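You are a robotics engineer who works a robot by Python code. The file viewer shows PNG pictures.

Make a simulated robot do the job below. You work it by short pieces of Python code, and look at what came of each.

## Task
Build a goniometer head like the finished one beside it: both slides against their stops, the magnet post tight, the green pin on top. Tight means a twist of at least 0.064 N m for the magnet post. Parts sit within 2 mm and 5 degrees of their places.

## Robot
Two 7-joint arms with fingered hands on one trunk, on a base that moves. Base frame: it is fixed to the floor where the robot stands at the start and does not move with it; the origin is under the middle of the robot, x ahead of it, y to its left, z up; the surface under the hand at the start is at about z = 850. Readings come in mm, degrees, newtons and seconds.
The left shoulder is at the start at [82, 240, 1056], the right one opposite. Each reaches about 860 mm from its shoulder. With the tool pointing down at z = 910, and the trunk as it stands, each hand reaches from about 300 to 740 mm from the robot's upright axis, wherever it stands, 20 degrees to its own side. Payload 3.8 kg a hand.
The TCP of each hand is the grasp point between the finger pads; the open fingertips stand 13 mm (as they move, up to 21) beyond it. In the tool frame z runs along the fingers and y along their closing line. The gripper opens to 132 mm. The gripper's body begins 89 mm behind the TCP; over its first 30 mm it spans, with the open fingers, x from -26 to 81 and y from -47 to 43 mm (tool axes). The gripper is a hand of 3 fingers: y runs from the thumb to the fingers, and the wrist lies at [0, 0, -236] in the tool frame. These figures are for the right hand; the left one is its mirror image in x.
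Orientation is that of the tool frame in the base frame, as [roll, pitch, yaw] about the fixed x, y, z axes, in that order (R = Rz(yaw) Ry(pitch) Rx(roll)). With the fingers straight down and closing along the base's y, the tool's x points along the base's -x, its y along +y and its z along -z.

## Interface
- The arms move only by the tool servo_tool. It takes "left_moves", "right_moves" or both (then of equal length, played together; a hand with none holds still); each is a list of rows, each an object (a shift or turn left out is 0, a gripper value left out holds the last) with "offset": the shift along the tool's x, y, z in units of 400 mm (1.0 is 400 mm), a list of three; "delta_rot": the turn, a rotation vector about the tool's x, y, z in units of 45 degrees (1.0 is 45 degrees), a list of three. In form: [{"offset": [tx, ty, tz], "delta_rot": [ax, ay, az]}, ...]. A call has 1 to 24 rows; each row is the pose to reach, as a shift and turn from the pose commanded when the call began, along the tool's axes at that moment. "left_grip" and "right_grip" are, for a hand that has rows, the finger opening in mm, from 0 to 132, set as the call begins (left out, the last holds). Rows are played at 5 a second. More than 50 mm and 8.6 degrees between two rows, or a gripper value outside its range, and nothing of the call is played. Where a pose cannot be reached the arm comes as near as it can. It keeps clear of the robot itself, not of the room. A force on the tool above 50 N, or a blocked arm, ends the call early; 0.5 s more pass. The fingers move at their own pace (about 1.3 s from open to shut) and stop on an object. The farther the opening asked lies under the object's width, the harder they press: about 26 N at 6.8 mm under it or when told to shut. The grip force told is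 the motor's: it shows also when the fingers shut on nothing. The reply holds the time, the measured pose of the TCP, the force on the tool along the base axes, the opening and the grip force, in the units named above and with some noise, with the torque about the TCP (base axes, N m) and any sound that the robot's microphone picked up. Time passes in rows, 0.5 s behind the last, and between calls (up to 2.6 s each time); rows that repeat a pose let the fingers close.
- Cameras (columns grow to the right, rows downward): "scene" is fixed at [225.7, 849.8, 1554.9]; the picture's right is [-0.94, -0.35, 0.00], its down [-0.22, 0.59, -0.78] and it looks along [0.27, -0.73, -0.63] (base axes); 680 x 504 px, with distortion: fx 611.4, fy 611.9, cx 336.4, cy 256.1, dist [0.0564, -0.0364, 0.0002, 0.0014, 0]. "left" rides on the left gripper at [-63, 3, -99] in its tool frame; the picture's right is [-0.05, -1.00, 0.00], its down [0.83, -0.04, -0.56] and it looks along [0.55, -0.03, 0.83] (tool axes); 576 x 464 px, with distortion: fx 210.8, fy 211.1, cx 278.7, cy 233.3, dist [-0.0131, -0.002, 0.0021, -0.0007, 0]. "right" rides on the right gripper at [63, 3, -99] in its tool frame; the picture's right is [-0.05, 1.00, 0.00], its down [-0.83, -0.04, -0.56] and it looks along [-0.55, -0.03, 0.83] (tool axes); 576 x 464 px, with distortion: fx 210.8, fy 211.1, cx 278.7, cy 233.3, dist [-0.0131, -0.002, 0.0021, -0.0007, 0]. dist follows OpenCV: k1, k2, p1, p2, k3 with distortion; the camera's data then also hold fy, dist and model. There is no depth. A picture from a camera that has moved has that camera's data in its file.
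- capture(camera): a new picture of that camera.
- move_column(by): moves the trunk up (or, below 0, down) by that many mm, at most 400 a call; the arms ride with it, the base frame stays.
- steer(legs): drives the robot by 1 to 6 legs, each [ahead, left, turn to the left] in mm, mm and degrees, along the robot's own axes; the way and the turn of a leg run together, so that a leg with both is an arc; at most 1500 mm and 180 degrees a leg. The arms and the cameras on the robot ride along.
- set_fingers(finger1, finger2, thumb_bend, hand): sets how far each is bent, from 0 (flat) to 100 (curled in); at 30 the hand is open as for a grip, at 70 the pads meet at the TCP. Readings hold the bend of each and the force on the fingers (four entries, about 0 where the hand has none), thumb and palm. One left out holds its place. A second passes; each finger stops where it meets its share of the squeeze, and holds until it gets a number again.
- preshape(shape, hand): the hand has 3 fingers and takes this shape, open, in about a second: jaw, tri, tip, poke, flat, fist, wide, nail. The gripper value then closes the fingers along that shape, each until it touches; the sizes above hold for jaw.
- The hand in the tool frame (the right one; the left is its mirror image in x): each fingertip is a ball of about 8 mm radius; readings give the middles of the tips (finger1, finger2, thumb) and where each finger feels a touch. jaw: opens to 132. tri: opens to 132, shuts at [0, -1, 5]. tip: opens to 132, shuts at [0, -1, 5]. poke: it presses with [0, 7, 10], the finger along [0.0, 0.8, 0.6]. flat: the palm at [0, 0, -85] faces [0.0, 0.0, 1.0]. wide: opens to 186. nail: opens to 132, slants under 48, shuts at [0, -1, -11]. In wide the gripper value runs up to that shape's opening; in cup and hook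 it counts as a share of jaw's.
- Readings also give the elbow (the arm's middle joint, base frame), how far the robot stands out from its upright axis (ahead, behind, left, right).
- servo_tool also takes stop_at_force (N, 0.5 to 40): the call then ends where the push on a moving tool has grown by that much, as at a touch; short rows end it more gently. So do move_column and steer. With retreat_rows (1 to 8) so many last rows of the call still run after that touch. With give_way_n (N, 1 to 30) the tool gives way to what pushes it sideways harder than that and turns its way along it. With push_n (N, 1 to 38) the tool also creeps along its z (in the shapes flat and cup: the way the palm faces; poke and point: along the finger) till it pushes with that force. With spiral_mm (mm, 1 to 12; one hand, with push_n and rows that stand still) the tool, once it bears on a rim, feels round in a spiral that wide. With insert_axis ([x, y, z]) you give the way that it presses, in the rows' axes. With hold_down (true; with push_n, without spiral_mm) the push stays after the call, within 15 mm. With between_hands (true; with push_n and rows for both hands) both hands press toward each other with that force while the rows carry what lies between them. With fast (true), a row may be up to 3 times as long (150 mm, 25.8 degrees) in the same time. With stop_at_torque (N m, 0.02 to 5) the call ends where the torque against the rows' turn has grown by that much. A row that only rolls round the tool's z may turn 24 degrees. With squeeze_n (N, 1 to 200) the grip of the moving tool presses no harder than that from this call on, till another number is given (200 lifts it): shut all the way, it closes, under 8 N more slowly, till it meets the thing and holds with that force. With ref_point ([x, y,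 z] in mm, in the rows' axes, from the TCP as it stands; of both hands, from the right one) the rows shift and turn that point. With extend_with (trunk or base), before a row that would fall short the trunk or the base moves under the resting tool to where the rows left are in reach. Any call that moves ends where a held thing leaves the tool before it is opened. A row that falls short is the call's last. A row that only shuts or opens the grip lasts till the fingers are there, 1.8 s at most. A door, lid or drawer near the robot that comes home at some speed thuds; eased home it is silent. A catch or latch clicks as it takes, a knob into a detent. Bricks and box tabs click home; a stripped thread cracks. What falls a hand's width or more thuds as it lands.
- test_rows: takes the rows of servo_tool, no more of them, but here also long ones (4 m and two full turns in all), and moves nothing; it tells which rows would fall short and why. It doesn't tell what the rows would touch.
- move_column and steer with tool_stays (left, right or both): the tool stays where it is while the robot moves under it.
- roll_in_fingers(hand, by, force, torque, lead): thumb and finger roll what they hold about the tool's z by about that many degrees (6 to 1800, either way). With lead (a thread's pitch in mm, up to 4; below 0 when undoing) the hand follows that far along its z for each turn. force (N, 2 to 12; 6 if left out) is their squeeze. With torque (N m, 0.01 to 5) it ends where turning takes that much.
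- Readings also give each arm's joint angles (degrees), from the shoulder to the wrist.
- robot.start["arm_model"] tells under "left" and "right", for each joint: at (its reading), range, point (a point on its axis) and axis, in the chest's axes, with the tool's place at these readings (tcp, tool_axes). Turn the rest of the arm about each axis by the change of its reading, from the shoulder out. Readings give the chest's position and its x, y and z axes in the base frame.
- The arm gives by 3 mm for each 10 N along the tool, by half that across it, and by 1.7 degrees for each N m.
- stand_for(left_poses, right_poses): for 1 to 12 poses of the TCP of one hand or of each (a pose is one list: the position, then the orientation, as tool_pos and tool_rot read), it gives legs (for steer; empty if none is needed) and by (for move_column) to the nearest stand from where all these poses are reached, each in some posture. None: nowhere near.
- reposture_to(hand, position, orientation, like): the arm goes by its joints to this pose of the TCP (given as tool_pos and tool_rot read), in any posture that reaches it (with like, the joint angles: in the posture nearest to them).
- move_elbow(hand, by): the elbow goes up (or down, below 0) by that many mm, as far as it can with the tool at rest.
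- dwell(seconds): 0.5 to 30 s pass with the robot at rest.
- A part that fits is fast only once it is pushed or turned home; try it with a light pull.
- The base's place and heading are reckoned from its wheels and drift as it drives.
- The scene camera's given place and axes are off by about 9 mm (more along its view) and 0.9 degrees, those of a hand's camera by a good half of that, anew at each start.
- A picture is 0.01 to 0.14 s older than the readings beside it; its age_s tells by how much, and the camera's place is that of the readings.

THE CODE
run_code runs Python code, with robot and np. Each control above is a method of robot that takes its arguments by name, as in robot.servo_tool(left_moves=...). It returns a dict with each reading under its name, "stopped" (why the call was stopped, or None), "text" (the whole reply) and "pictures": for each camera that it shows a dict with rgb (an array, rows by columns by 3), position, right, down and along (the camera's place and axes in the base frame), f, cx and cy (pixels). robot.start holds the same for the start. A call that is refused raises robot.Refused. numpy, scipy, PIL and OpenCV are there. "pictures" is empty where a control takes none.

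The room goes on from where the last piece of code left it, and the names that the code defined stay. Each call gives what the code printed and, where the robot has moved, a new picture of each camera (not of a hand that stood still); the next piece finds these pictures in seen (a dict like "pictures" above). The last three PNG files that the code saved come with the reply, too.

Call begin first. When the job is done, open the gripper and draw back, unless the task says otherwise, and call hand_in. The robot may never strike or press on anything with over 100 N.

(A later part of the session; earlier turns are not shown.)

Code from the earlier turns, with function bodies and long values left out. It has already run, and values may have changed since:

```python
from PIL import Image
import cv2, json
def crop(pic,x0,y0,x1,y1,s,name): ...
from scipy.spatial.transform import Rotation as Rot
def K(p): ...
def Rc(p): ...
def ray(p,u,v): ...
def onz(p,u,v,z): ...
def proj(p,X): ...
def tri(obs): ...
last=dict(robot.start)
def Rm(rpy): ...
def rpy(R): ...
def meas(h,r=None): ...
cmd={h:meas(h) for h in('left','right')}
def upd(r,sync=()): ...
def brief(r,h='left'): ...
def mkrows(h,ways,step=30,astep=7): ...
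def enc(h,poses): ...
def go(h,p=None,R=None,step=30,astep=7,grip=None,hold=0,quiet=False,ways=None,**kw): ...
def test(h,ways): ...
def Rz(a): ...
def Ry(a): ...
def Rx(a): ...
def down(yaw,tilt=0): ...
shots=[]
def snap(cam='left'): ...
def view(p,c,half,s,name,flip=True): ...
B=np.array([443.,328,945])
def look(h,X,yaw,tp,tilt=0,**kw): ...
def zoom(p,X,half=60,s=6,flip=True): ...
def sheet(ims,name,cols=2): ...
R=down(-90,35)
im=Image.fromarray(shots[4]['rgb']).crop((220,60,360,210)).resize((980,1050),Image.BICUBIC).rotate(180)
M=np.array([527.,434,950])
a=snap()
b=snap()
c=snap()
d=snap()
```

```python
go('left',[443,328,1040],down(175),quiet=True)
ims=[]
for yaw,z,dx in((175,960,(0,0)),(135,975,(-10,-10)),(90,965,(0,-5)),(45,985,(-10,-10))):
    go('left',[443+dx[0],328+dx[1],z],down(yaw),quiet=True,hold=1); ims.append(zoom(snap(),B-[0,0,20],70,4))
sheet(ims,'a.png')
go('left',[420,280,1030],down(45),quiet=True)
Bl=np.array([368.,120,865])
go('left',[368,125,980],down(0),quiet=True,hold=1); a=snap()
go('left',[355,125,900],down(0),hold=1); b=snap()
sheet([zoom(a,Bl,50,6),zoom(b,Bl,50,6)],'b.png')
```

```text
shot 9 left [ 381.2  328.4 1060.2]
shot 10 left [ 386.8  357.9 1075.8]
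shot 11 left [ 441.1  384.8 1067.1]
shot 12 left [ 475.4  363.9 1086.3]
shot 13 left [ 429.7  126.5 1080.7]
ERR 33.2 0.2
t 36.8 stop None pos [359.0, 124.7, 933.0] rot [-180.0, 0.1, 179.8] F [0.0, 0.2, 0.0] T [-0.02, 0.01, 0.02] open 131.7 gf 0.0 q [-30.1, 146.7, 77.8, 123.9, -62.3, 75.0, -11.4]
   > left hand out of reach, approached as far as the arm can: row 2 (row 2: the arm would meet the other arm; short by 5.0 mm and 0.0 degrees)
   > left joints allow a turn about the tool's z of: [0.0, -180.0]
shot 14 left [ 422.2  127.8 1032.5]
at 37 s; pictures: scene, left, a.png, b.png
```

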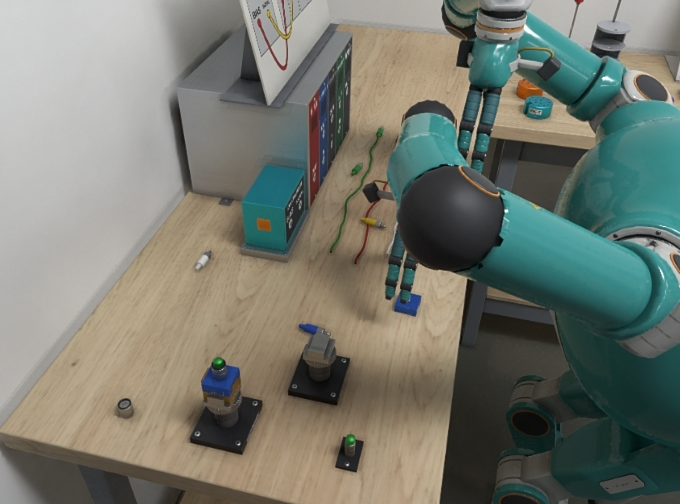

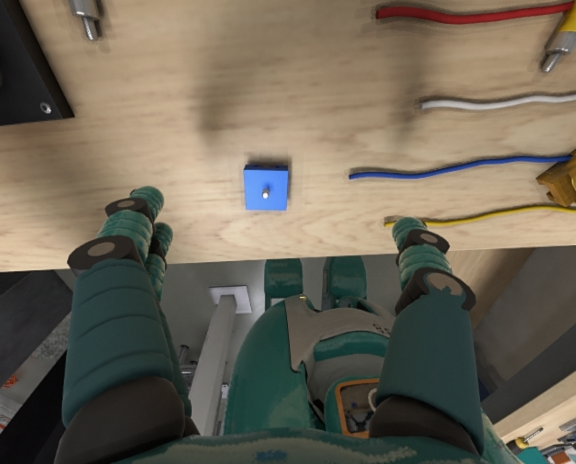

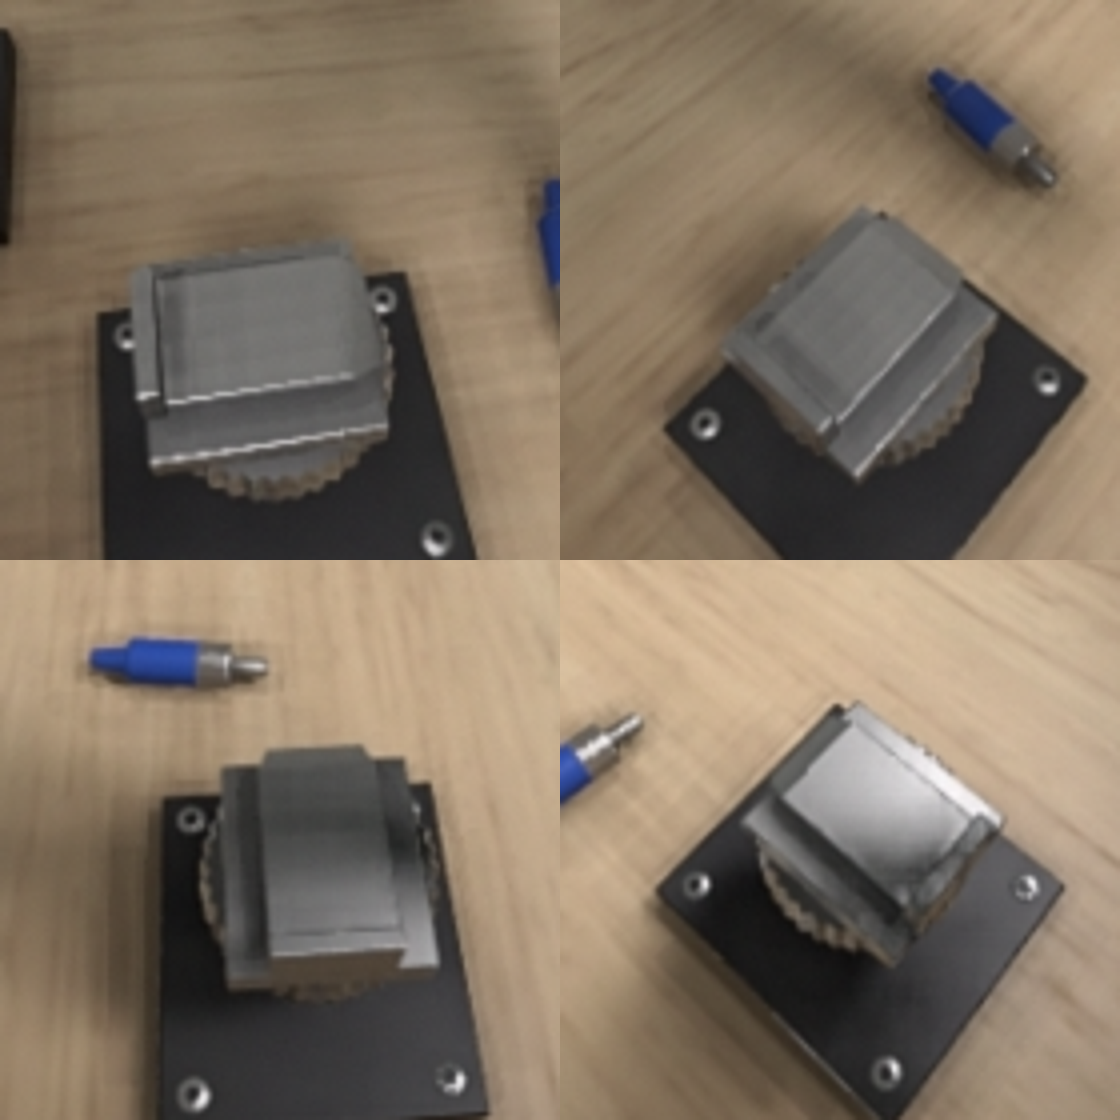

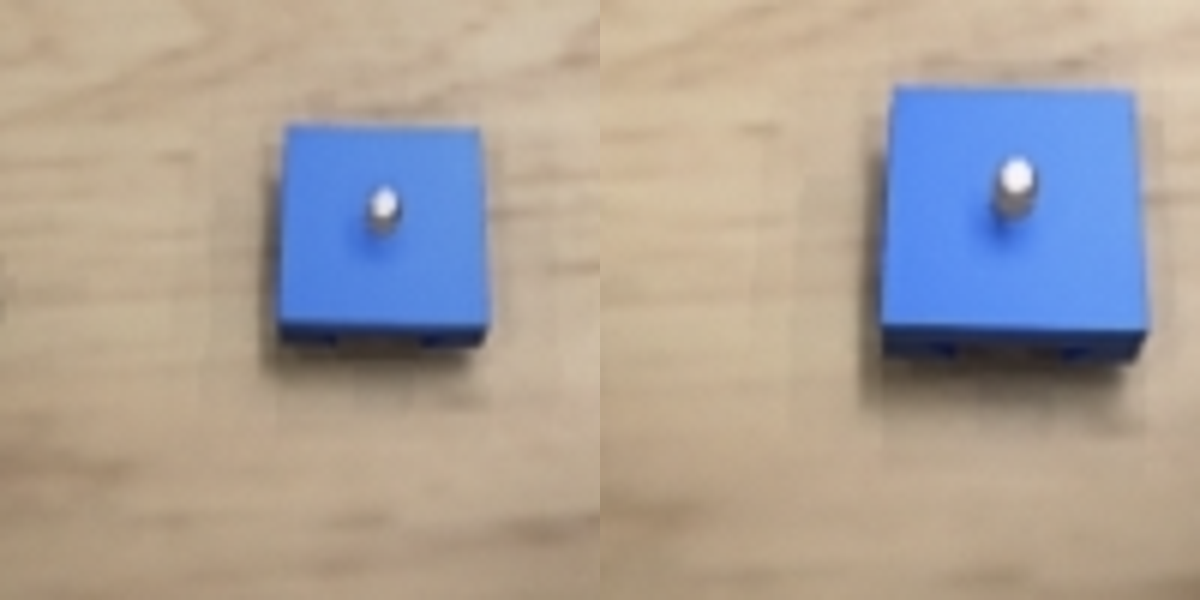

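```python
go('left',[380,160,1000],down(0),quiet=True)
test('right',[([320,-120,1130],down(0)),([300,-330,1130],down(0))])
test('right',[([320,-120,1130],down(0)),([250,-400,1130],down(-30))])
print(last['right_tool_pos'],cmd['right'])
```

```text
right hand would fall short: row 2 (row 2: joint 1, 6 at its end (1 is at the shoulder); short by 37.0 mm and 0.0 degrees; another posture of the arm reaches the last pose; with extend_with the robot looks for a place from which the rows are in reach)
right fingertips at the last pose, as now bent (base frame): [[288.0, -256.0, 1124.0], [312.0, -256.0, 1124.0], [300.0, -405.0, 1125.0]]
right hand would fall short: row 2 (row 2: joint 1, 6 at its end (1 is at the shoulder); short by 119.0 mm and 12.0 degrees; another posture of the arm reaches the last pose; with extend_with the robot looks for a place from which the rows are in reach)
right fingertips at the last pose, as now bent (base frame): [[277.0, -329.0, 1124.0], [298.0, -341.0, 1124.0], [213.0, -464.0, 1125.0]]
[298.8, 54.3, 1127.0] (array([ 298.9,   54.2, 1127. ]), array([[-1., -0.,  0.],
       [-0.,  1., -0.],
       [-0., -0., -1.]]))
at 38 s; pictures: scene, left
```

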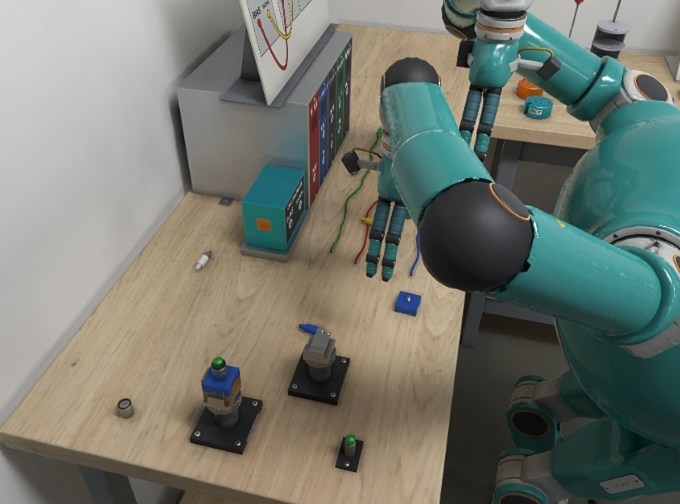

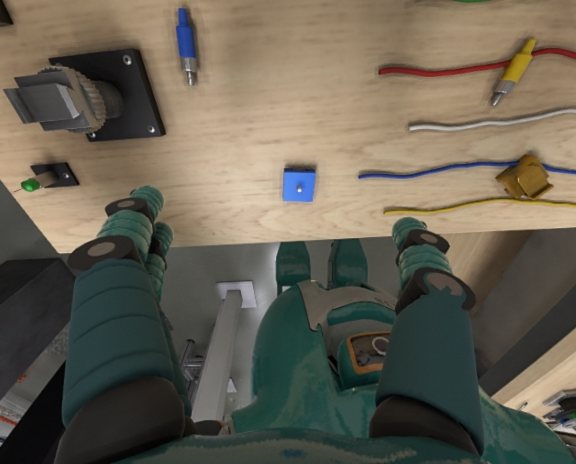

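```python
test('right',[([320,-120,1130],down(0)),([340,-130,1000],down(0))])
r=go('right',ways=[([320,-120,1130],down(0)),([340,-130,1020],down(0))])
a=snap('right')
test('right',[([320,-330,1020],down(0))])
test('right',[([320,-330,1050],down(-40))])
test('right',[([280,-400,1050],down(-60))])
```

```text
every row is in reach
right fingertips at the last pose, as now bent (base frame): [[328.0, -55.0, 994.0], [352.0, -55.0, 994.0], [340.0, -204.0, 995.0]]
t 40.3 stop None pos [339.1, -130.4, 1019.6] rot [-179.9, 0.0, -180.0] F [-0.9, -0.3, 0.2] T [-0.01, 0.03, 0.02] open 132.0 gf 0.0 q [131.6, 71.1, -63.3, 128.4, 122.9, -97.8, 1.5]
   > right joints allow a turn about the tool's z of: [180.0, -180.0]
shot 15 right [ 277.4 -124.9 1118.2]
every row is in reach
right fingertips at the last pose, as now bent (base frame): [[308.0, -255.0, 1014.0], [332.0, -255.0, 1014.0], [320.0, -404.0, 1015.0]]
every row is in reach
right fingertips at the last pose, as now bent (base frame): [[359.0, -265.0, 1044.0], [377.0, -280.0, 1044.0], [272.0, -387.0, 1045.0]]
every row is in reach
right fingertips at the last pose, as now bent (base frame): [[338.0, -352.0, 1044.0], [350.0, -373.0, 1044.0], [215.0, -437.0, 1045.0]]
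at 40 s; pictures: scene, right
```

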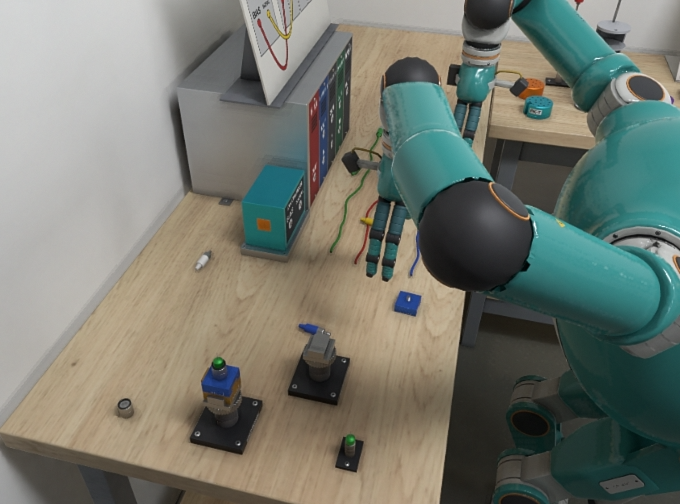

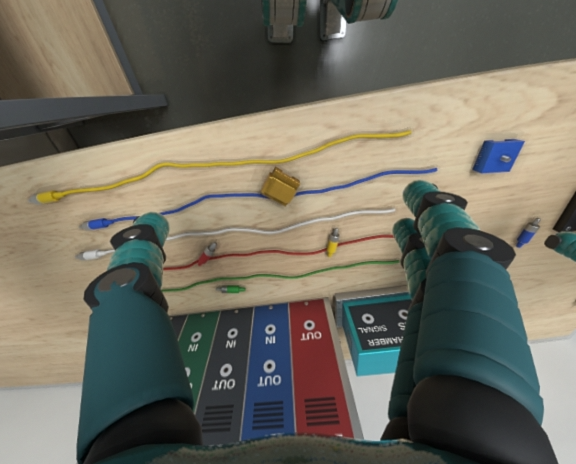

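```python
go('right',ways=[([320,-330,1050],down(-40)),([290,-430,1060],down(-60))])
Br=onz(shots[15],281,186,866); print(Br)
for yaw in(0,-35,-90,55):
    print(yaw);test('left',[([400,50,1000],down(0)),([390,-135,980],down(yaw)),([390,-135,865],down(yaw))])
```

```text
t 43.0 stop None pos [290.6, -429.5, 1058.6] rot [179.6, -0.2, 119.8] F [0.4, -0.2, 0.6] T [-0.03, 0.02, -0.01] open 132.0 gf 0.0 q [125.5, 127.3, -63.7, 121.3, 122.4, -113.6, 0.4]
   > right joints allow a turn about the tool's z of: [190.0, -170.0]
[ 374.43 -127.08  866.  ]
0
left hand would fall short: row 1, 2, 3 (row 1: joint 2 at its end (1 is at the shoulder); short by 77.0 mm and 0.0 degrees; another posture of the arm reaches the last pose; with extend_with the robot looks for a place from which the rows are in reach)
left fingertips at the last pose, as now bent (base frame): [[405.0, -61.0, 859.0], [381.0, -61.0, 859.0], [393.0, -210.0, 860.0]]
-35
left hand would fall short: row 1, 2, 3 (row 1: joint 2 at its end (1 is at the shoulder); short by 77.0 mm and 0.0 degrees; another posture of the arm reaches the last pose; with extend_with the robot looks for a place from which the rows are in reach)
left fingertips at the last pose, as now bent (base frame): [[445.0, -81.0, 859.0], [425.0, -67.0, 859.0], [350.0, -196.0, 860.0]]
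-90
left hand would fall short: row 1, 2, 3, 4 (row 1: joint 2 at its end (1 is at the shoulder); short by 77.0 mm and 0.0 degrees; another posture of the arm reaches the last pose; with extend_with the robot looks for a place from which the rows are in reach)
left fingertips at the last pose, as now bent (base frame): [[467.0, -147.0, 859.0], [467.0, -123.0, 859.0], [318.0, -135.0, 860.0]]
55
left hand would fall short: row 1, 2, 3 (row 1: joint 2 at its end (1 is at the shoulder); short by 77.0 mm and 0.0 degrees; another posture of the arm reaches the last pose; with extend_with the robot looks for a place from which the rows are in reach)
left fingertips at the last pose, as now bent (base frame): [[339.0, -83.0, 859.0], [325.0, -102.0, 859.0], [454.0, -178.0, 860.0]]
at 43 s; pictures: scene, right
```

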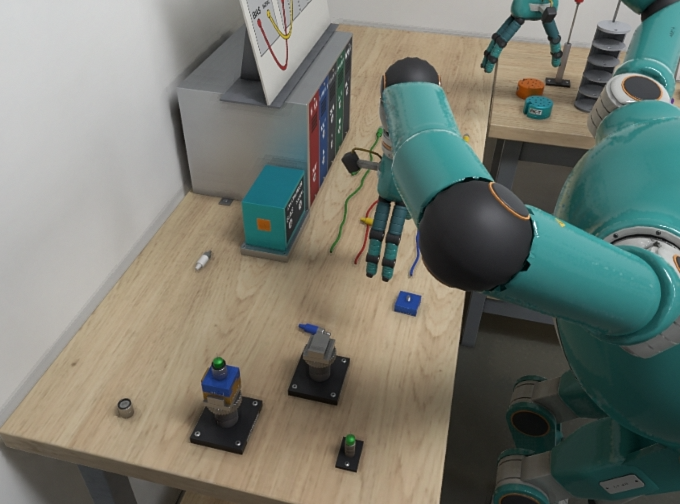

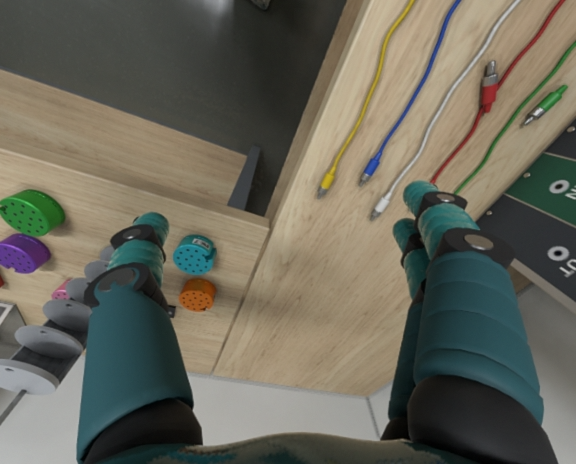

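```python
# rough screw positions from shot 2 / shot 5 and scene
s=shots[0]
scr=[onz(s,u,v,860) for u,v in [(261.2,182.8),(305.8,180),(305.8,214.8),(265,217),(164.5,107),(217.5,102.5),(227,152.5)]]
print(np.array(scr))
def ortho(p,x0,x1,y0,y1,z,res):
    xs=np.arange(x1,x0,-res); ys=np.arange(y1,y0,-res)
    X,Y=np.meshgrid(xs,ys,indexing='ij')
    P3=np.stack([X.ravel(),Y.ravel(),np.full(X.size,z)],1)
    c=(P3-np.array(p['position']))@Rc(p)
    n=c[:,:2]/np.maximum(c[:,2:],1e-3); r2=(n**2).sum(1); k1,k2,p1,p2,_=p['dist']
    f=1+k1*r2+k2*r2*r2
    u=p['f']*(n[:,0]*f+2*p1*n[:,0]*n[:,1]+p2*(r2+2*n[:,0]**2))+p['cx']; v=p['fy']*(n[:,1]*f+p1*(r2+2*n[:,1]**2)+2*p2*n[:,0]*n[:,1])+p['cy']
    u[(r2>4)|(c[:,2]<=0)]=-100
    return cv2.remap(p['rgb'],u.reshape(X.shape).astype('f4'),v.reshape(X.shape).astype('f4'),cv2.INTER_CUBIC)
sheet([Image.fromarray(ortho(shots[i],330,600,220,490,860,0.7)) for i in range(13)],'a.png',4)
for i in (0,3,9): 
    p=shots[i];tp,tR=p['tool']; print(tR.T@(p['position']-tp),(tR.T@Rc(p)).T.round(4).tolist())
```

```text
[[455.82 360.48 860.  ]
 [463.18 297.57 860.  ]
 [407.55 290.77 860.  ]
 [400.38 354.22 860.  ]
 [544.06 475.52 860.  ]
 [551.42 412.2  860.  ]
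 [495.12 405.67 860.  ]]
[-61.76   2.1  -98.92] [[-0.0513, -0.9987, -0.0015], [0.8318, -0.0419, -0.5535], [0.5527, -0.0297, 0.8328]]
[-61.9   3.3 -99.1] [[-0.0518, -0.9987, 0.0013], [0.83, -0.0438, -0.556], [0.5553, -0.0277, 0.8312]]
[-61.95   5.   -99.33] [[-0.0522, -0.9986, 0.0014], [0.8303, -0.0441, -0.5556], [0.5549, -0.0279, 0.8315]]
at 43 s; pictures: a.png
```

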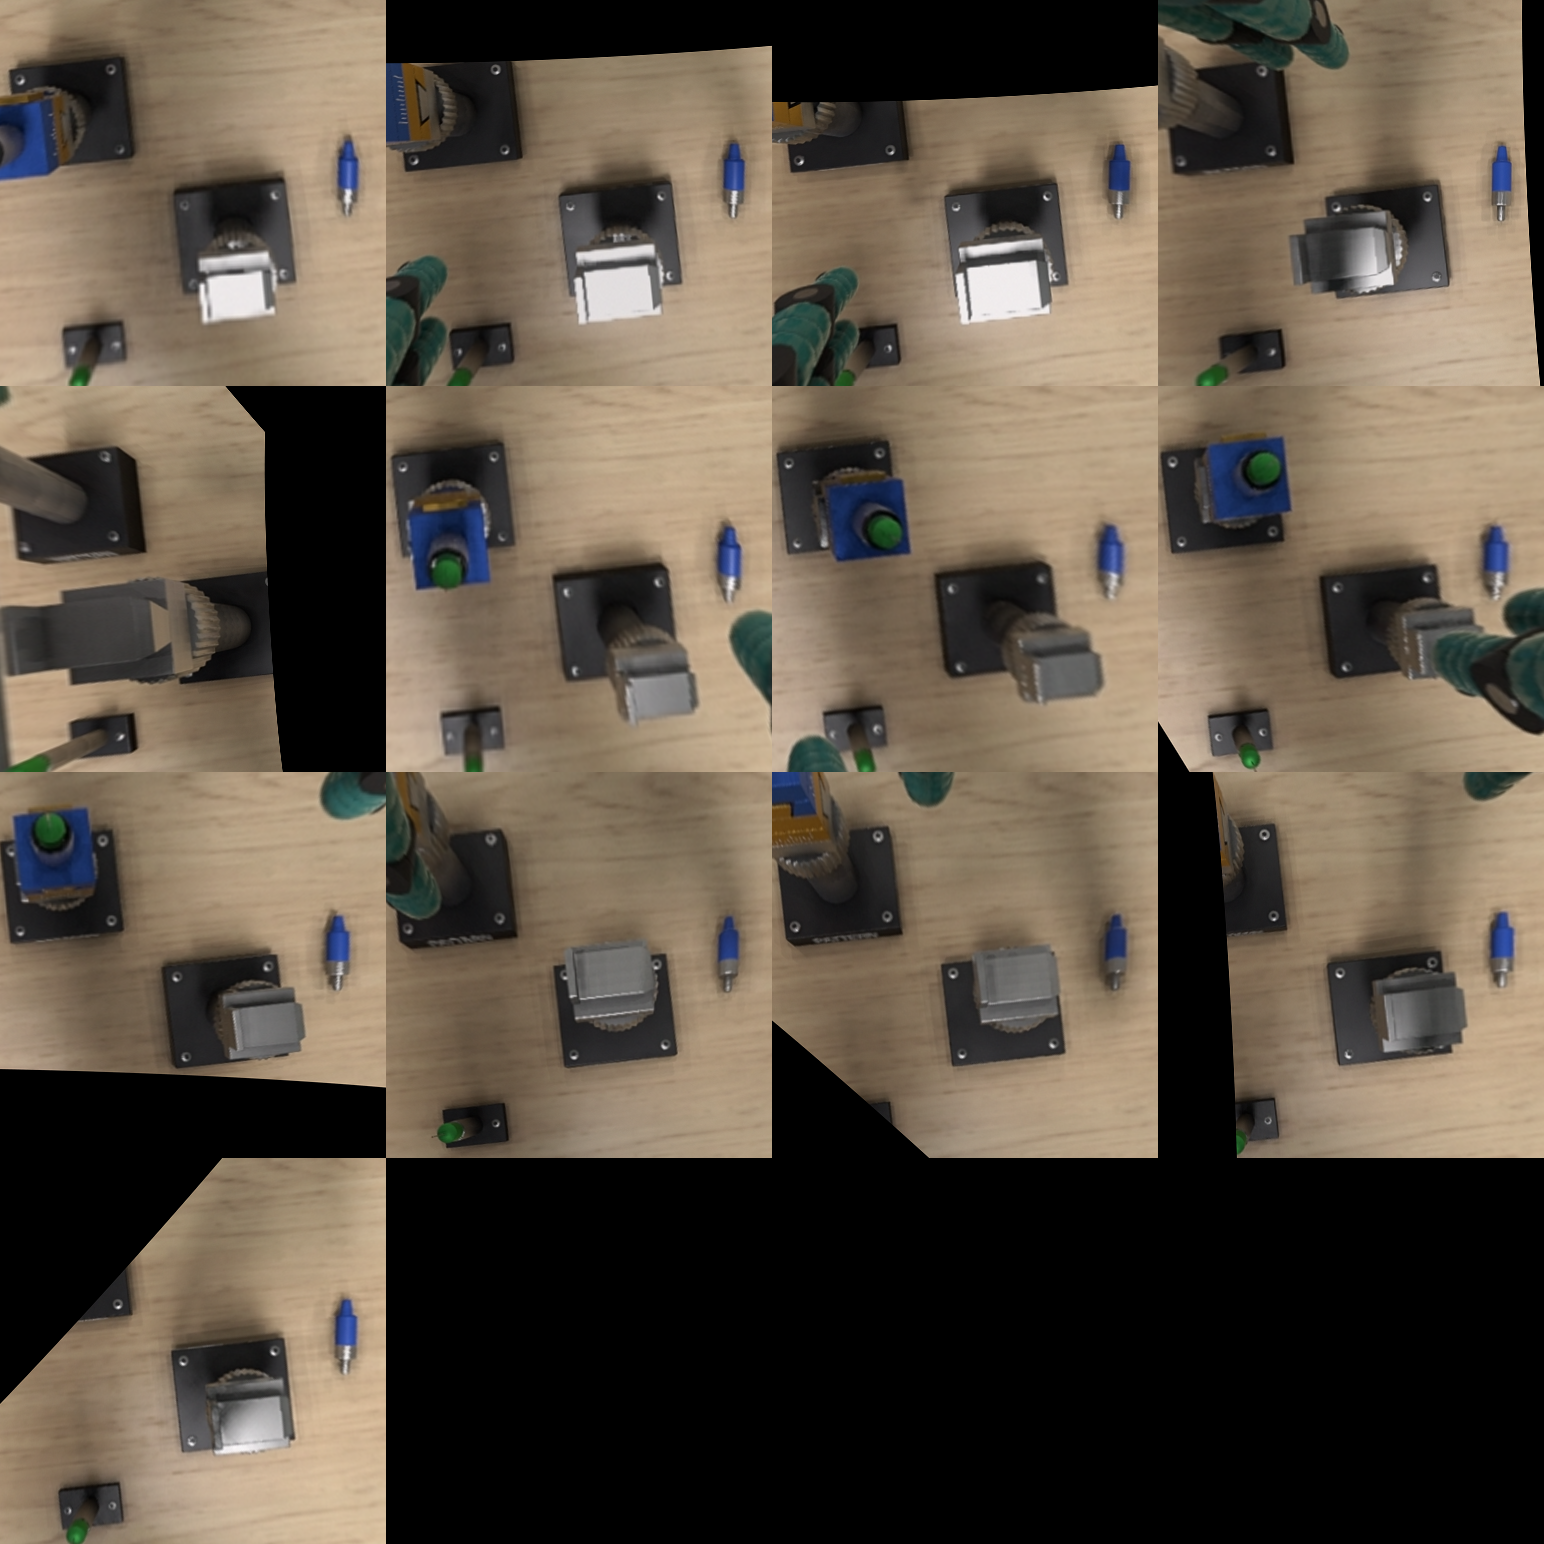

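```python
for i in range(5):
    r=robot.capture(camera='left'); p=r['pictures']['left']
    tp,tR=meas('left',r) if 'left_tool_pos' in r else meas('left')
    print(r.get('time'),r.get('left_tool_pos'),r.get('left_tool_rot'),p['position'],np.round(p['along'],4).tolist(),tR.T@(p['position']-tp))
print(r.keys()); print(r['text']); print(cmd['left'][0])
for i,p in enumerate(shots[:15]):
    tp,tR=p['tool']; print(i,tR.T@(p['position']-tp),np.degrees(Rot.from_matrix(tR.T@Rc(p)).as_rotvec()))
```

```text
None None None [ 444.9  162.7 1098.4] [-0.5508, -0.0303, -0.8341] [-63.27   1.83 -99.69]
None None None [ 444.9  162.7 1098.4] [-0.5508, -0.0303, -0.8341] [-63.27   1.83 -99.69]
None None None [ 444.9  162.7 1098.4] [-0.5508, -0.0303, -0.8341] [-63.27   1.83 -99.69]
None None None [ 444.9  162.7 1098.4] [-0.5508, -0.0303, -0.8341] [-63.27   1.83 -99.69]
None None None [ 444.9  162.7 1098.4] [-0.5508, -0.0303, -0.8341] [-63.27   1.83 -99.69]
dict_keys(['stopped', 'text', 'taken', 'pictures'])
taken
[ 380.  160. 1000.]
0 [-61.76   2.1  -98.92] [-25.75  27.25 -89.98]
1 [-62.2    2.19 -98.3 ] [-25.93  27.22 -89.88]
2 [-62.5   2.5 -99. ] [-25.96  27.28 -89.98]
3 [-61.9   3.3 -99.1] [-26.01  27.28 -90.03]
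4 [-65.16   4.6  -99.56] [-25.8   27.43 -89.97]
5 [-61.72   3.29 -98.03] [-26.04  27.19 -90.04]
6 [-62.06   3.34 -96.91] [-25.96  27.4  -89.92]
7 [-62.15   3.23 -98.81] [-25.91  27.44 -89.96]
8 [-62.89   2.57 -99.62] [-25.93  27.28 -90.  ]
9 [-61.95   5.   -99.33] [-25.98  27.26 -90.05]
10 [ -61.23    5.06 -100.03] [-25.8   27.33 -90.04]
11 [ -60.93    2.64 -100.92] [-26.06  27.24 -89.98]
12 [-61.65   3.58 -99.51] [-25.93  27.26 -90.01]
13 [-61.83   3.02 -99.38] [-25.81  27.27 -90.09]
14 [-63.36   3.32 -99.39] [-25.74  27.29 -90.07]
at 43 s; pictures: none, as the robot has not moved
```

```python
from scipy import ndimage as ndi
from scipy.optimize import least_squares
SC=np.array(scr+[[487.8,469,860]]); SC[:,2]=861
def findscrew(p,X,win=7,res=0.2):
    uv=proj(p,X)[0]
    c=(X-np.array(p['position']))@Rc(p)
    if c[2]<10 or not(5<uv[0]<571 and 5<uv[1]<459): return None
    o=ortho(p,X[0]-win-6,X[0]+win+6,X[1]-win-6,X[1]+win+6,X[2],res).astype(float)
    g=np.log(o.mean(2)+15)
    n=int(5.6/res); yy,xx=np.mgrid[-n:n+1,-n:n+1]*res; rr=np.hypot(xx,yy)
    T=np.where(rr<1.3,0.3,np.where(rr<3.5,1,0.)); T=ndi.gaussian_filter(T,0.7/res)
    m=cv2.matchTemplate(g.astype('f4'),T.astype('f4'),cv2.TM_CCOEFF_NORMED)
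    i,j=np.unravel_index(m.argmax(),m.shape)
    P3=np.array([X[0]+win+6-(i+n)*res,X[1]+win+6-(j+n)*res,X[2]])
    patch=o[i:i+2*n+1,j:j+2*n+1]
    return proj(p,P3)[0],m.max(),patch
obs=[];pt=[]
for i in range(15):
    for k,X in enumerate(SC):
        f=findscrew(shots[i],X)
        im=np.zeros((57,57,3),'u1')
        if f is not None and f[1]>0.62: obs.append((i,k,f[0])); im=cv2.resize(f[2].astype('u1'),(57,57))
        pt.append(Image.fromarray(im))
sheet(pt,'a.png',16); print(len(obs))
def corr(p,d):
    q=dict(p); R=Rc(p); q['position']=np.array(p['position'])+R@d[:3]
    R2=R@Rot.from_rotvec(np.radians(d[3:6])).as_matrix(); q['right'],q['down'],q['along']=R2.T; return q
def res(x):
    d=x[:6];X=x[6:].reshape(-1,3); cs={i:corr(shots[i],d) for i in set(o[0] for o in obs)}
    return np.concatenate([proj(cs[i],X[k])[0]-uv for i,k,uv in obs])
sol=least_squares(res,np.r_[np.zeros(6),SC.ravel()],loss='soft_l1',f_scale=0.4)
print(sol.x[:6]); print(sol.x[6:].reshape(-1,3))
e=res(sol.x).reshape(-1,2); print(np.median(np.linalg.norm(e,axis=1)))
for i in range(15): print(i,[(k,tuple(e[j].round(1).tolist())) for j,(ii,k,uv) in enumerate(obs) if ii==i])
```

```text
77
[-1.81 -3.83  0.08 -0.54  0.09 -0.38]
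[[456.87 363.75 858.65]
 [464.67 300.08 859.06]
 [408.79 293.2  859.98]
 [401.13 357.55 858.38]
 [543.94 479.89 858.84]
 [551.77 416.09 859.32]
 [496.01 409.61 859.16]
 [488.28 473.35 858.47]]
0.6054550892658396
0 [(0, (-0.7, -0.3)), (1, (-0.5, -0.1)), (2, (-0.4, 0.5)), (4, (-1.4, -0.4)), (5, (-1.3, -0.2)), (6, (-0.9, -0.3))]
1 [(0, (-0.6, -0.4)), (1, (-0.9, -0.1)), (2, (-0.7, 0.4)), (3, (0.1, 1.5)), (5, (-0.8, 0.0)), (6, (-0.6, -0.2)), (7, (-0.5, -0.2))]
2 [(0, (-0.4, -0.3)), (1, (-0.4, -0.2)), (2, (3.3, 0.6)), (3, (3.5, 5.2)), (6, (-0.5, -0.1)), (7, (0.0, -0.0))]
3 [(0, (0.2, -0.4)), (1, (0.1, -0.2)), (5, (0.1, -0.5)), (6, (-0.0, -0.5)), (7, (0.2, -0.6))]
4 [(5, (0.4, -0.0)), (6, (0.6, -0.2)), (7, (0.7, -0.1))]
5 [(0, (0.7, -0.1)), (1, (0.4, -0.1)), (3, (0.6, -0.1)), (4, (0.7, -0.2)), (5, (0.6, -0.2)), (6, (0.8, -0.3))]
6 [(0, (0.4, 0.6)), (1, (0.5, 0.7)), (3, (0.0, 0.4)), (4, (-0.1, 0.2)), (5, (0.1, 0.5)), (7, (0.1, 0.3))]
7 [(0, (-0.4, -0.5)), (1, (-0.4, -0.0)), (3, (-0.5, -1.0)), (4, (-0.2, -0.6)), (5, (6.6, -1.9)), (6, (-0.3, -0.5)), (7, (-0.2, -0.8))]
8 [(0, (-0.3, 0.2)), (1, (-0.3, 0.2)), (3, (0.0, 0.3)), (4, (-0.1, -0.0)), (5, (-0.3, 0.2)), (6, (-0.3, 0.3)), (7, (-0.5, 0.3))]
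9 [(2, (0.2, 0.8)), (3, (1.1, 0.5)), (5, (0.2, 0.4)), (6, (0.5, 0.3)), (7, (-0.1, 0.2))]
10 [(0, (0.7, -0.5)), (2, (0.8, 0.2)), (3, (1.4, -0.6)), (5, (0.2, -0.0)), (6, (0.5, -0.1)), (7, (0.1, -0.1))]
11 [(0, (-0.5, 0.3)), (1, (-0.5, -0.3)), (3, (0.5, -0.3)), (5, (-1.8, 1.8)), (6, (-0.8, 1.3))]
12 [(0, (0.0, 0.5)), (1, (0.1, 0.3)), (3, (0.7, 0.0)), (6, (0.0, 0.8))]
13 [(1, (0.1, -0.1)), (2, (-0.1, -0.1)), (3, (0.4, -0.0))]
14 [(2, (2.0, 0.0))]
at 43 s; pictures: a.png
```

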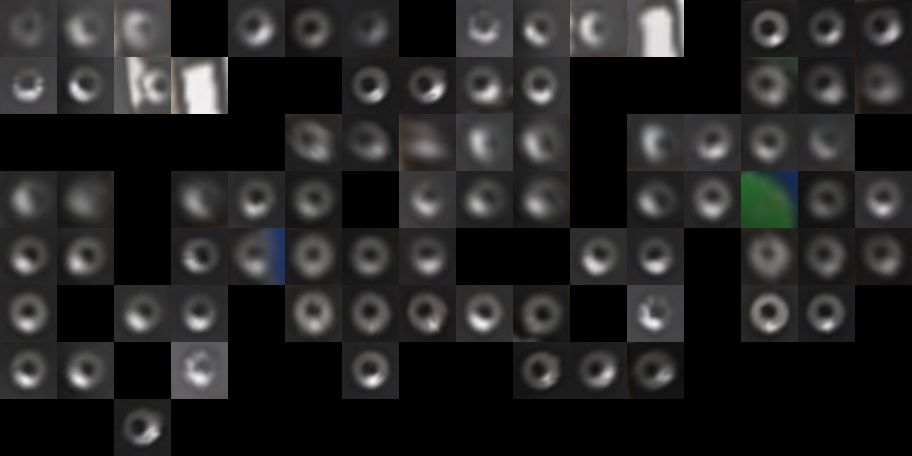

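```python
L=[]
for i in range(8):
    r=upd(robot.dwell(seconds=0.5)); p=robot.capture(camera='left')['pictures']['left']
    tp,tR=meas('left',r); f=findscrew(corr(p,sol.x[:6]),sol.x[6:].reshape(-1,3)[1])
    L.append(np.r_[tR.T@(p['position']-tp),np.degrees(Rot.from_matrix(tR.T@Rc(p)).as_rotvec())])
    print(r['time'],r['left_tool_pos'],r['left_tool_rot'],p['position'],np.round(p['along'],4).tolist(),L[-1],f[0],r['left_wrist_force'])
print(np.mean(L,0),np.std(L,0))
```

```text
43.5 [381.8, 160.7, 998.8] [-179.9, 0.1, 180.0] [ 444.9  162.6 1098.6] [-0.5508, -0.03, -0.8341] [-63.27   1.73 -99.69 -25.77  27.17 -89.98] [127.27  59.79] [-0.3, -0.7, 0.0]
44.0 [381.8, 160.7, 998.9] [-179.9, 0.1, 180.0] [ 444.9  162.6 1098.7] [-0.5506, -0.03, -0.8342] [-63.27   1.73 -99.69 -25.77  27.16 -89.97] [127.13  59.87] [0.1, -0.5, -0.4]
44.5 [381.8, 160.7, 998.9] [-179.9, 0.1, 180.0] [ 444.9  162.6 1098.7] [-0.5507, -0.03, -0.8342] [-63.27   1.73 -99.69 -25.77  27.16 -89.98] [127.12  59.84] [-0.1, -0.2, 0.4]
45.0 [381.8, 160.7, 998.9] [-179.9, 0.1, 180.0] [ 444.9  162.6 1098.7] [-0.5507, -0.03, -0.8342] [-63.27   1.73 -99.69 -25.77  27.16 -89.98] [127.13  59.84] [0.3, 0.4, -0.1]
45.5 [381.8, 160.7, 998.9] [-179.9, 0.1, 180.0] [ 444.9  162.6 1098.7] [-0.5507, -0.03, -0.8342] [-63.27   1.73 -99.69 -25.77  27.16 -89.98] [127.12  59.84] [-0.5, 0.1, -0.5]
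46.0 [381.8, 160.7, 998.8] [-179.9, 0.1, 180.0] [ 444.9  162.6 1098.7] [-0.5507, -0.03, -0.8342] [-63.27   1.73 -99.79 -25.77  27.16 -89.98] [127.13  59.84] [-0.5, 0.1, -0.8]
46.5 [381.8, 160.7, 998.9] [-179.9, 0.1, 180.0] [ 444.9  162.6 1098.7] [-0.5507, -0.03, -0.8342] [-63.27   1.73 -99.69 -25.77  27.16 -89.98] [127.12  59.84] [-0.4, 0.6, 0.5]
47.0 [381.8, 160.7, 998.8] [-179.9, 0.1, 180.0] [ 444.9  162.6 1098.7] [-0.5507, -0.03, -0.8342] [-63.27   1.73 -99.79 -25.77  27.16 -89.98] [127.13  59.84] [-0.1, 0.0, -0.6]
[-63.27   1.73 -99.72 -25.77  27.16 -89.98] [0.   0.   0.04 0.   0.   0.  ]
at 47 s; pictures: scene
```

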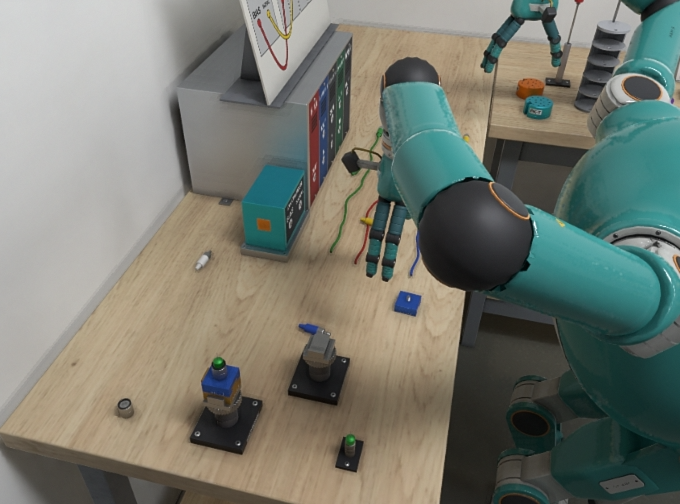

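```python
obs=[o for o,ee in zip(obs,e) if np.linalg.norm(ee)<1.9 and o[0]!=14]
MT=np.array([-62.6,3.0,-99.2]); MR=Rot.from_rotvec(np.radians([-25.93,27.27,-90.0])).as_matrix()
def fromtool(p,tool):
    q=dict(p); tp,tR=tool; q['position']=tp+tR@MT; q['right'],q['down'],q['along']=(tR@MR).T; return q
cm={0:([500,340,1050],down(0)),1:([443,328,965],down(0)),2:([423,328,935],down(0)),3:([443,343,945],down(-90)),4:(B+[-12,0,0]-down(-90,40)@np.array([-25,0,-15.]),down(-90,40)),
5:([527,434,1040],down(0)),6:([527,434,1040],down(60)),7:([527,434,1040],down(120)),8:([527,434,1040],down(175)),9:([443,328,960],down(175)),10:([433,318,975],down(135)),11:([443,323,965],down(90)),12:([433,318,985],down(45)),13:([368,125,980],down(0))}
def fit(cams):
    def res(x):
        d=x[:6];X=x[6:].reshape(-1,3); cs={i:corr(cams[i],d) for i in cams}
        return np.concatenate([proj(cs[i],X[k])[0]-uv for i,k,uv in obs])
    so=least_squares(res,sol.x,loss='soft_l1',f_scale=0.5); e=res(so.x).reshape(-1,2)
    print(so.x[:6],so.x[6:].reshape(-1,3)[:4].mean(0),np.sqrt((e**2).mean()))
    print([tuple(e[[j for j,o in enumerate(obs) if o[0]==i]].mean(0).round(1).tolist()) for i in cams])
fit({i:shots[i] for i in range(14)})
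fit({i:fromtool(shots[i],shots[i]['tool']) for i in range(14)})
fit({i:fromtool(shots[i],(np.array(cm[i][0],float),cm[i][1])) for i in range(14)})
for i in range(14):
    p=shots[i]; R=Rc(p)@MR.T; t=p['position']-R@MT
    print(i,'cam-cmd',t-cm[i][0],np.degrees(Rot.from_matrix(R@cm[i][1].T).as_rotvec()),'tool-cmd',p['tool'][0]-cm[i][0],np.degrees(Rot.from_matrix(p['tool'][1]@cm[i][1].T).as_rotvec()),p['age_s'])
```

```text
[-2.22 -3.84 -0.1  -0.55  0.18 -0.37] [432.8  328.53 858.93] 0.4831200052582903
[(-0.9, -0.2), (-0.4, 0.2), (-0.2, -0.1), (0.2, -0.4), (0.6, -0.1), (0.6, -0.2), (0.1, 0.4), (-0.3, -0.6), (-0.2, 0.2), (0.3, 0.4), (0.5, -0.1), (-0.2, 0.3), (0.3, 0.4), (0.4, -0.0)]
[-2.54 -0.39 -2.48 -0.35  0.14 -0.2 ] [432.81 329.21 863.02] 0.48414825166016295
[(0.0, -0.2), (0.1, -0.4), (-0.2, -0.8), (0.1, 0.6), (0.2, -0.0), (-0.1, -0.1), (0.3, 0.5), (0.1, -0.2), (0.3, -0.4), (-0.6, 0.3), (0.0, -0.2), (0.0, 1.5), (-0.7, 0.4), (-0.1, 0.6)]
[-3.03 -0.69 -3.14 -0.55  0.35 -0.23] [431.52 329.34 862.27] 0.4910649535312592
[(-0.0, -0.7), (-1.0, 0.2), (-0.2, 0.2), (1.0, -0.6), (-0.3, 0.1), (0.1, 0.3), (-0.1, 0.3), (0.5, 0.3), (0.1, 0.1), (0.1, -0.7), (0.0, 0.0), (0.1, 0.3), (-0.1, 0.1), (0.1, -0.6)]
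0 cam-cmd [ 1.18 -1.66 -0.32] [-0.1   0.07 -0.01] tool-cmd [ 1.8 -0.6  0.1] [0.  0.2 0. ] 0.04
1 cam-cmd [ 0.25 -0.18  0.57] [-0.   -0.03 -0.03] tool-cmd [0.6 0.5 1.5] [0.  0.  0.1] 0.025
2 cam-cmd [ 0.26 -0.77  0.92] [ 0.01  0.02 -0.02] tool-cmd [ 0.4 -0.3  1.1] [ 0. -0. -0.] 0.022
3 cam-cmd [ 0.67 -0.01  0.16] [ 0.05 -0.05  0.02] tool-cmd [ 0.3 -0.8  0.2] [-0.  0. -0.] 0.017
4 cam-cmd [ 1.95 -1.89  0.3 ] [-0.18 -0.19 -0.01] tool-cmd [0.7  0.31 1.62] [-0.2  -0.31 -0.16] 0.027
5 cam-cmd [0.19 0.1  1.04] [-0.17  0.12 -0.1 ] tool-cmd [ 1.1 -0.4  2.2] [-0.3  0.1 -0.1] 0.035
6 cam-cmd [ 0.32 -0.9  -0.08] [-0.18 -0.1   0.15] tool-cmd [ 0.9 -0.4  2.1] [-0.05 -0.09  0.2 ] 0.026
7 cam-cmd [ 2.51 -1.54  1.12] [ 0.03 -0.24  0.21] tool-cmd [ 2.2 -1.   1.4] [ 0.05 -0.09  0.2 ] 0.017
8 cam-cmd [ 1.46 -0.73  2.14] [ 0.29 -0.13  0.21] tool-cmd [ 1.7 -1.2  1.7] [ 0.29 -0.13  0.2 ] 0.025
9 cam-cmd [ 0.9  -1.61  1.04] [ 0.24 -0.04  0.04] tool-cmd [0.4 0.5 0.9] [ 0.3  -0.03  0.  ] 0.014
10 cam-cmd [ 0.71 -2.09  1.78] [ 0.1  -0.32 -0.04] tool-cmd [1.1 0.1 1. ] [-0.   -0.28 -0.1 ] 0.04
11 cam-cmd [ 1.35 -1.08  3.09] [-0.17 -0.1   0.06] tool-cmd [1.2 0.7 1.3] [-0.1 -0.2  0.1] 0.033
12 cam-cmd [ 0.42 -0.64  2.1 ] [-0.13 -0.14 -0.09] tool-cmd [ 1.5 -0.4  1.8] [-0.14 -0.14 -0.1 ] 0.042
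13 cam-cmd [-0.41 -1.36  1.19] [-0.05 -0.29 -0.2 ] tool-cmd [ 0.2 -1.2  1.1] [-0.  -0.2 -0.3] 0.033
at 47 s; pictures: none, as the robot has not moved
```

```python
AM=robot.start['arm_model']
def fk(h,q,ch=None):
    m=AM[h]; R=np.eye(3); t=np.zeros(3); el=None
    for j in range(7):
        a=np.array(m['axis'][j]); p=np.array(m['point'][j])
        if j==3: el=R@p+t
        Rj=Rot.from_rotvec(a/np.linalg.norm(a)*np.radians(q[j]-m['at'][j])).as_matrix()
        t=t+R@(p-Rj@p); R=R@Rj
    cp,cR=ch or (np.array(last['chest position']),np.array(last['chest axes']).T)
    return cp+cR@(R@np.array(m['tcp'])+t), cR@R@np.array(m['tool_axes']).T, cp+cR@el
print(fk('left',last['left_joint angles']),last['left_tool_pos'],last['left_elbow'],last['left_joint angles'],last['chest position'],last['chest axes'],last['trunk travel left (down, up)'])
def iks(h,p,R,n=25,ch=None,seed=0):
    rg=np.array(AM[h]['range']); rs=np.random.RandomState(seed); out=[]
    for k in range(n):
        q0=rg[:,0]+(rg[:,1]-rg[:,0])*(0.1+0.8*rs.rand(7))
        def f(q):
            a,b,_=fk(h,q,ch); return np.r_[a-p,100*Rot.from_matrix(b.T@R).as_rotvec(),0.5*((q-rg.mean(1))/(np.ptp(rg,axis=1)/2))**3]
        s=least_squares(f,q0,bounds=rg.T,max_nfev=60)
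        if np.linalg.norm(s.fun[:6])<1 and not any(np.abs(s.x-o).max()<15 for o in out): out.append(s.x)
    for o in out: print('   ',o.round(0),'elbow',fk(h,o,ch)[2].round(0))
    return out
for nm,p,y in(('brass',[378,-127,865],-55),('base',[433,300,945],97),('post',[670,460,870],0)):
    print(nm); iks('left',np.array(p,float),down(y),12)
Image.fromarray(shots[15]['rgb']).crop((241,146,321,226)).resize((800,800),Image.BICUBIC).save('a.png')
```

```text
(array([381.13, 160.32, 999.19]), array([[-1.,  0.,  0.],
       [ 0.,  1., -0.],
       [-0., -0., -1.]]), array([ 250.66,  429.97, 1237.07])) [381.8, 160.7, 998.8] [251.6, 431.2, 1238.0] [-26.0, 140.8, 80.9, 116.1, -56.3, 86.4, -21.1] [42.9, -0.1, 1065.2] [[0.8857, 0.0, -0.4642], [0.0, 1.0, 0.0], [0.4642, 0.0, 0.8857]] [-365.0, 117.0]
brass
    [132.  22. -85.  95. -77.  80. -45.] elbow [ 398.  168. 1149.]
    [130.  22. -84.  95. 102. -81. 135.] elbow [ 400.  168. 1143.]
base
    [ -5. 131.  38. 112. -58.  76.  48.] elbow [ 196.  473. 1239.]
    [116.  95. -73. 119. -72.  93.  59.] elbow [ 226.  515. 1158.]
    [142. -16. 104. 119.  75.  95. -68.] elbow [ 326.   23. 1146.]
    [ -19.  127.   55.  111.  117.  -81. -129.] elbow [ 202.  487. 1212.]
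    [ 143.  -15.  104.  119. -105.  -95.  113.] elbow [ 326.   23. 1147.]
post
    [ 113.   52.  -80.   12.  -84.   92. -105.] elbow [ 390.  354. 1090.]
    [112.  52. -70.  12.  87. -93.  75.] elbow [ 390.  354. 1089.]
    [108.  48. -13.  11.  32. -98.  72.] elbow [ 391.  352. 1088.]
    [113.  41.  85.  12. -69. -95.  63.] elbow [ 392.  350. 1089.]
    [111.  41.  67.  12. -51. -97.  64.] elbow [ 392.  350. 1088.]
    [108.  44.  24.  11.  -6. -99.  68.] elbow [ 391.  352. 1088.]
at 47 s; pictures: a.png
```

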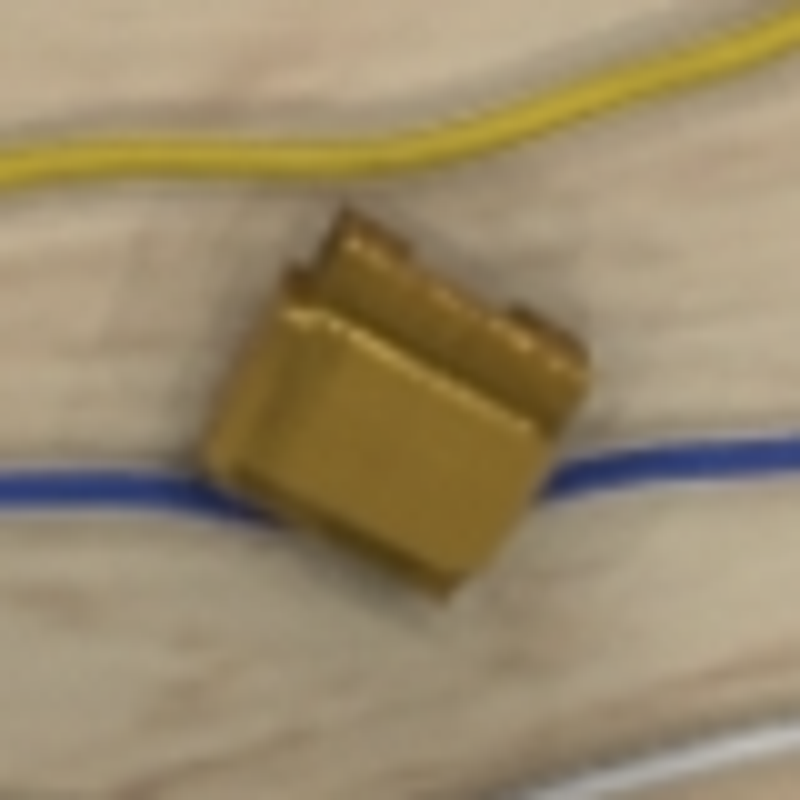

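```python
go('left',[400,230,1040],down(0))
r=upd(robot.move_elbow(hand='left',by=-80)); brief(r); print(r['left_elbow'])
```

```text
t 48.2 stop None pos [402.2, 229.7, 1040.3] rot [-179.9, 0.1, 180.0] F [-0.8, -0.7, -0.2] T [-0.02, 0.05, 0.01] open 131.7 gf 0.0 q [-22.8, 132.6, 79.4, 109.3, -55.9, 95.7, -33.0]
   > left joints allow a turn about the tool's z of: [140.0, -210.0]
t 50.0 stop None pos [401.8, 229.5, 1040.3] rot [-179.9, 0.1, 180.0] F [1.2, -1.0, 0.6] T [0.02, -0.04, 0.01] open 131.7 gf 0.0 q [-67.8, 138.4, 133.4, 110.2, -69.1, 113.7, -23.2]
[270.4, 467.5, 1144.4]
at 50 s; pictures: scene, left
```

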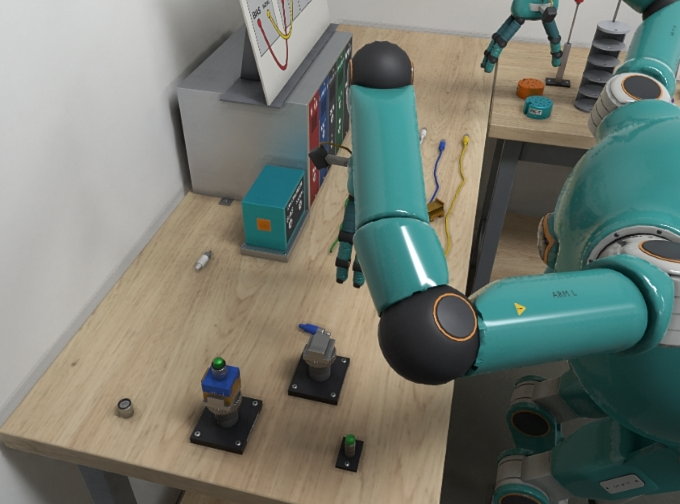

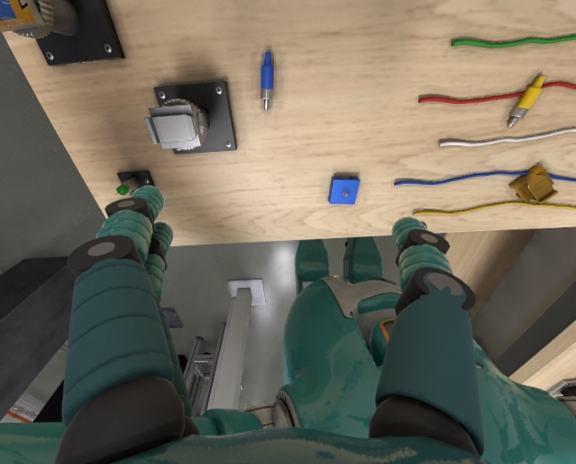

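```python
r=upd(robot.move_elbow(hand='left',by=90)); 
go('left',[420,300,1110],down(0))
def ikn(h,p,R,q0,w=0.02):
    rg=np.array(AM[h]['range']); q0=np.clip(np.array(q0,float),rg[:,0]+.1,rg[:,1]-.1)
    def f(q):
        a,b,_=fk(h,q); return np.r_[a-p,100*Rot.from_matrix(b.T@R).as_rotvec(),w*(q-q0)]
    s=least_squares(f,q0,bounds=rg.T); return s.x,np.linalg.norm(s.fun[:6])
qa=np.array(last['left_joint angles']); qb,er=ikn('left',np.array([420,300,1110.]),down(0),[105,105,-50,100,-50,105,-50]); print(qb,er)
for t in np.linspace(0,1,9):
    a,b,el=fk('left',qa+(qb-qa)*t); print(a.round(0),b[:,2],el.round(0))
```

```text
t 53.1 stop None pos [420.8, 301.6, 1108.3] rot [-179.9, 0.3, 179.9] F [-0.4, -0.2, -0.1] T [0.01, -0.01, -0.01] open 131.7 gf 0.0 q [-16.9, 130.0, 78.2, 93.8, -56.1, 109.1, -46.5]
   > left joints allow a turn about the tool's z of: [130.0, -220.0]
[139.79  90.35 -72.17 103.36 -59.47 115.   -38.48] 0.03783463325299251
[ 421.  300. 1109.] [ 0. -0. -1.] [ 203.  473. 1231.]
[ 407.  348. 1125.] [ 0.06  0.01 -1.  ] [ 166.  492. 1232.]
[ 394.  385. 1126.] [ 0.09 -0.02 -1.  ] [ 140.  511. 1218.]
[ 388.  406. 1115.] [ 0.1  -0.08 -0.99] [ 131.  527. 1194.]
[ 392.  407. 1100.] [ 0.09 -0.15 -0.98] [ 140.  537. 1169.]
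[ 402.  389. 1087.] [ 0.05 -0.19 -0.98] [ 163.  538. 1154.]
[ 413.  359. 1085.] [ 0.01 -0.19 -0.98] [ 193.  529. 1154.]
[ 420.  327. 1092.] [-0.01 -0.12 -0.99] [ 221.  513. 1172.]
[ 420.  300. 1110.] [ 0. -0. -1.] [ 236.  490. 1207.]
at 53 s; pictures: scene, left
```

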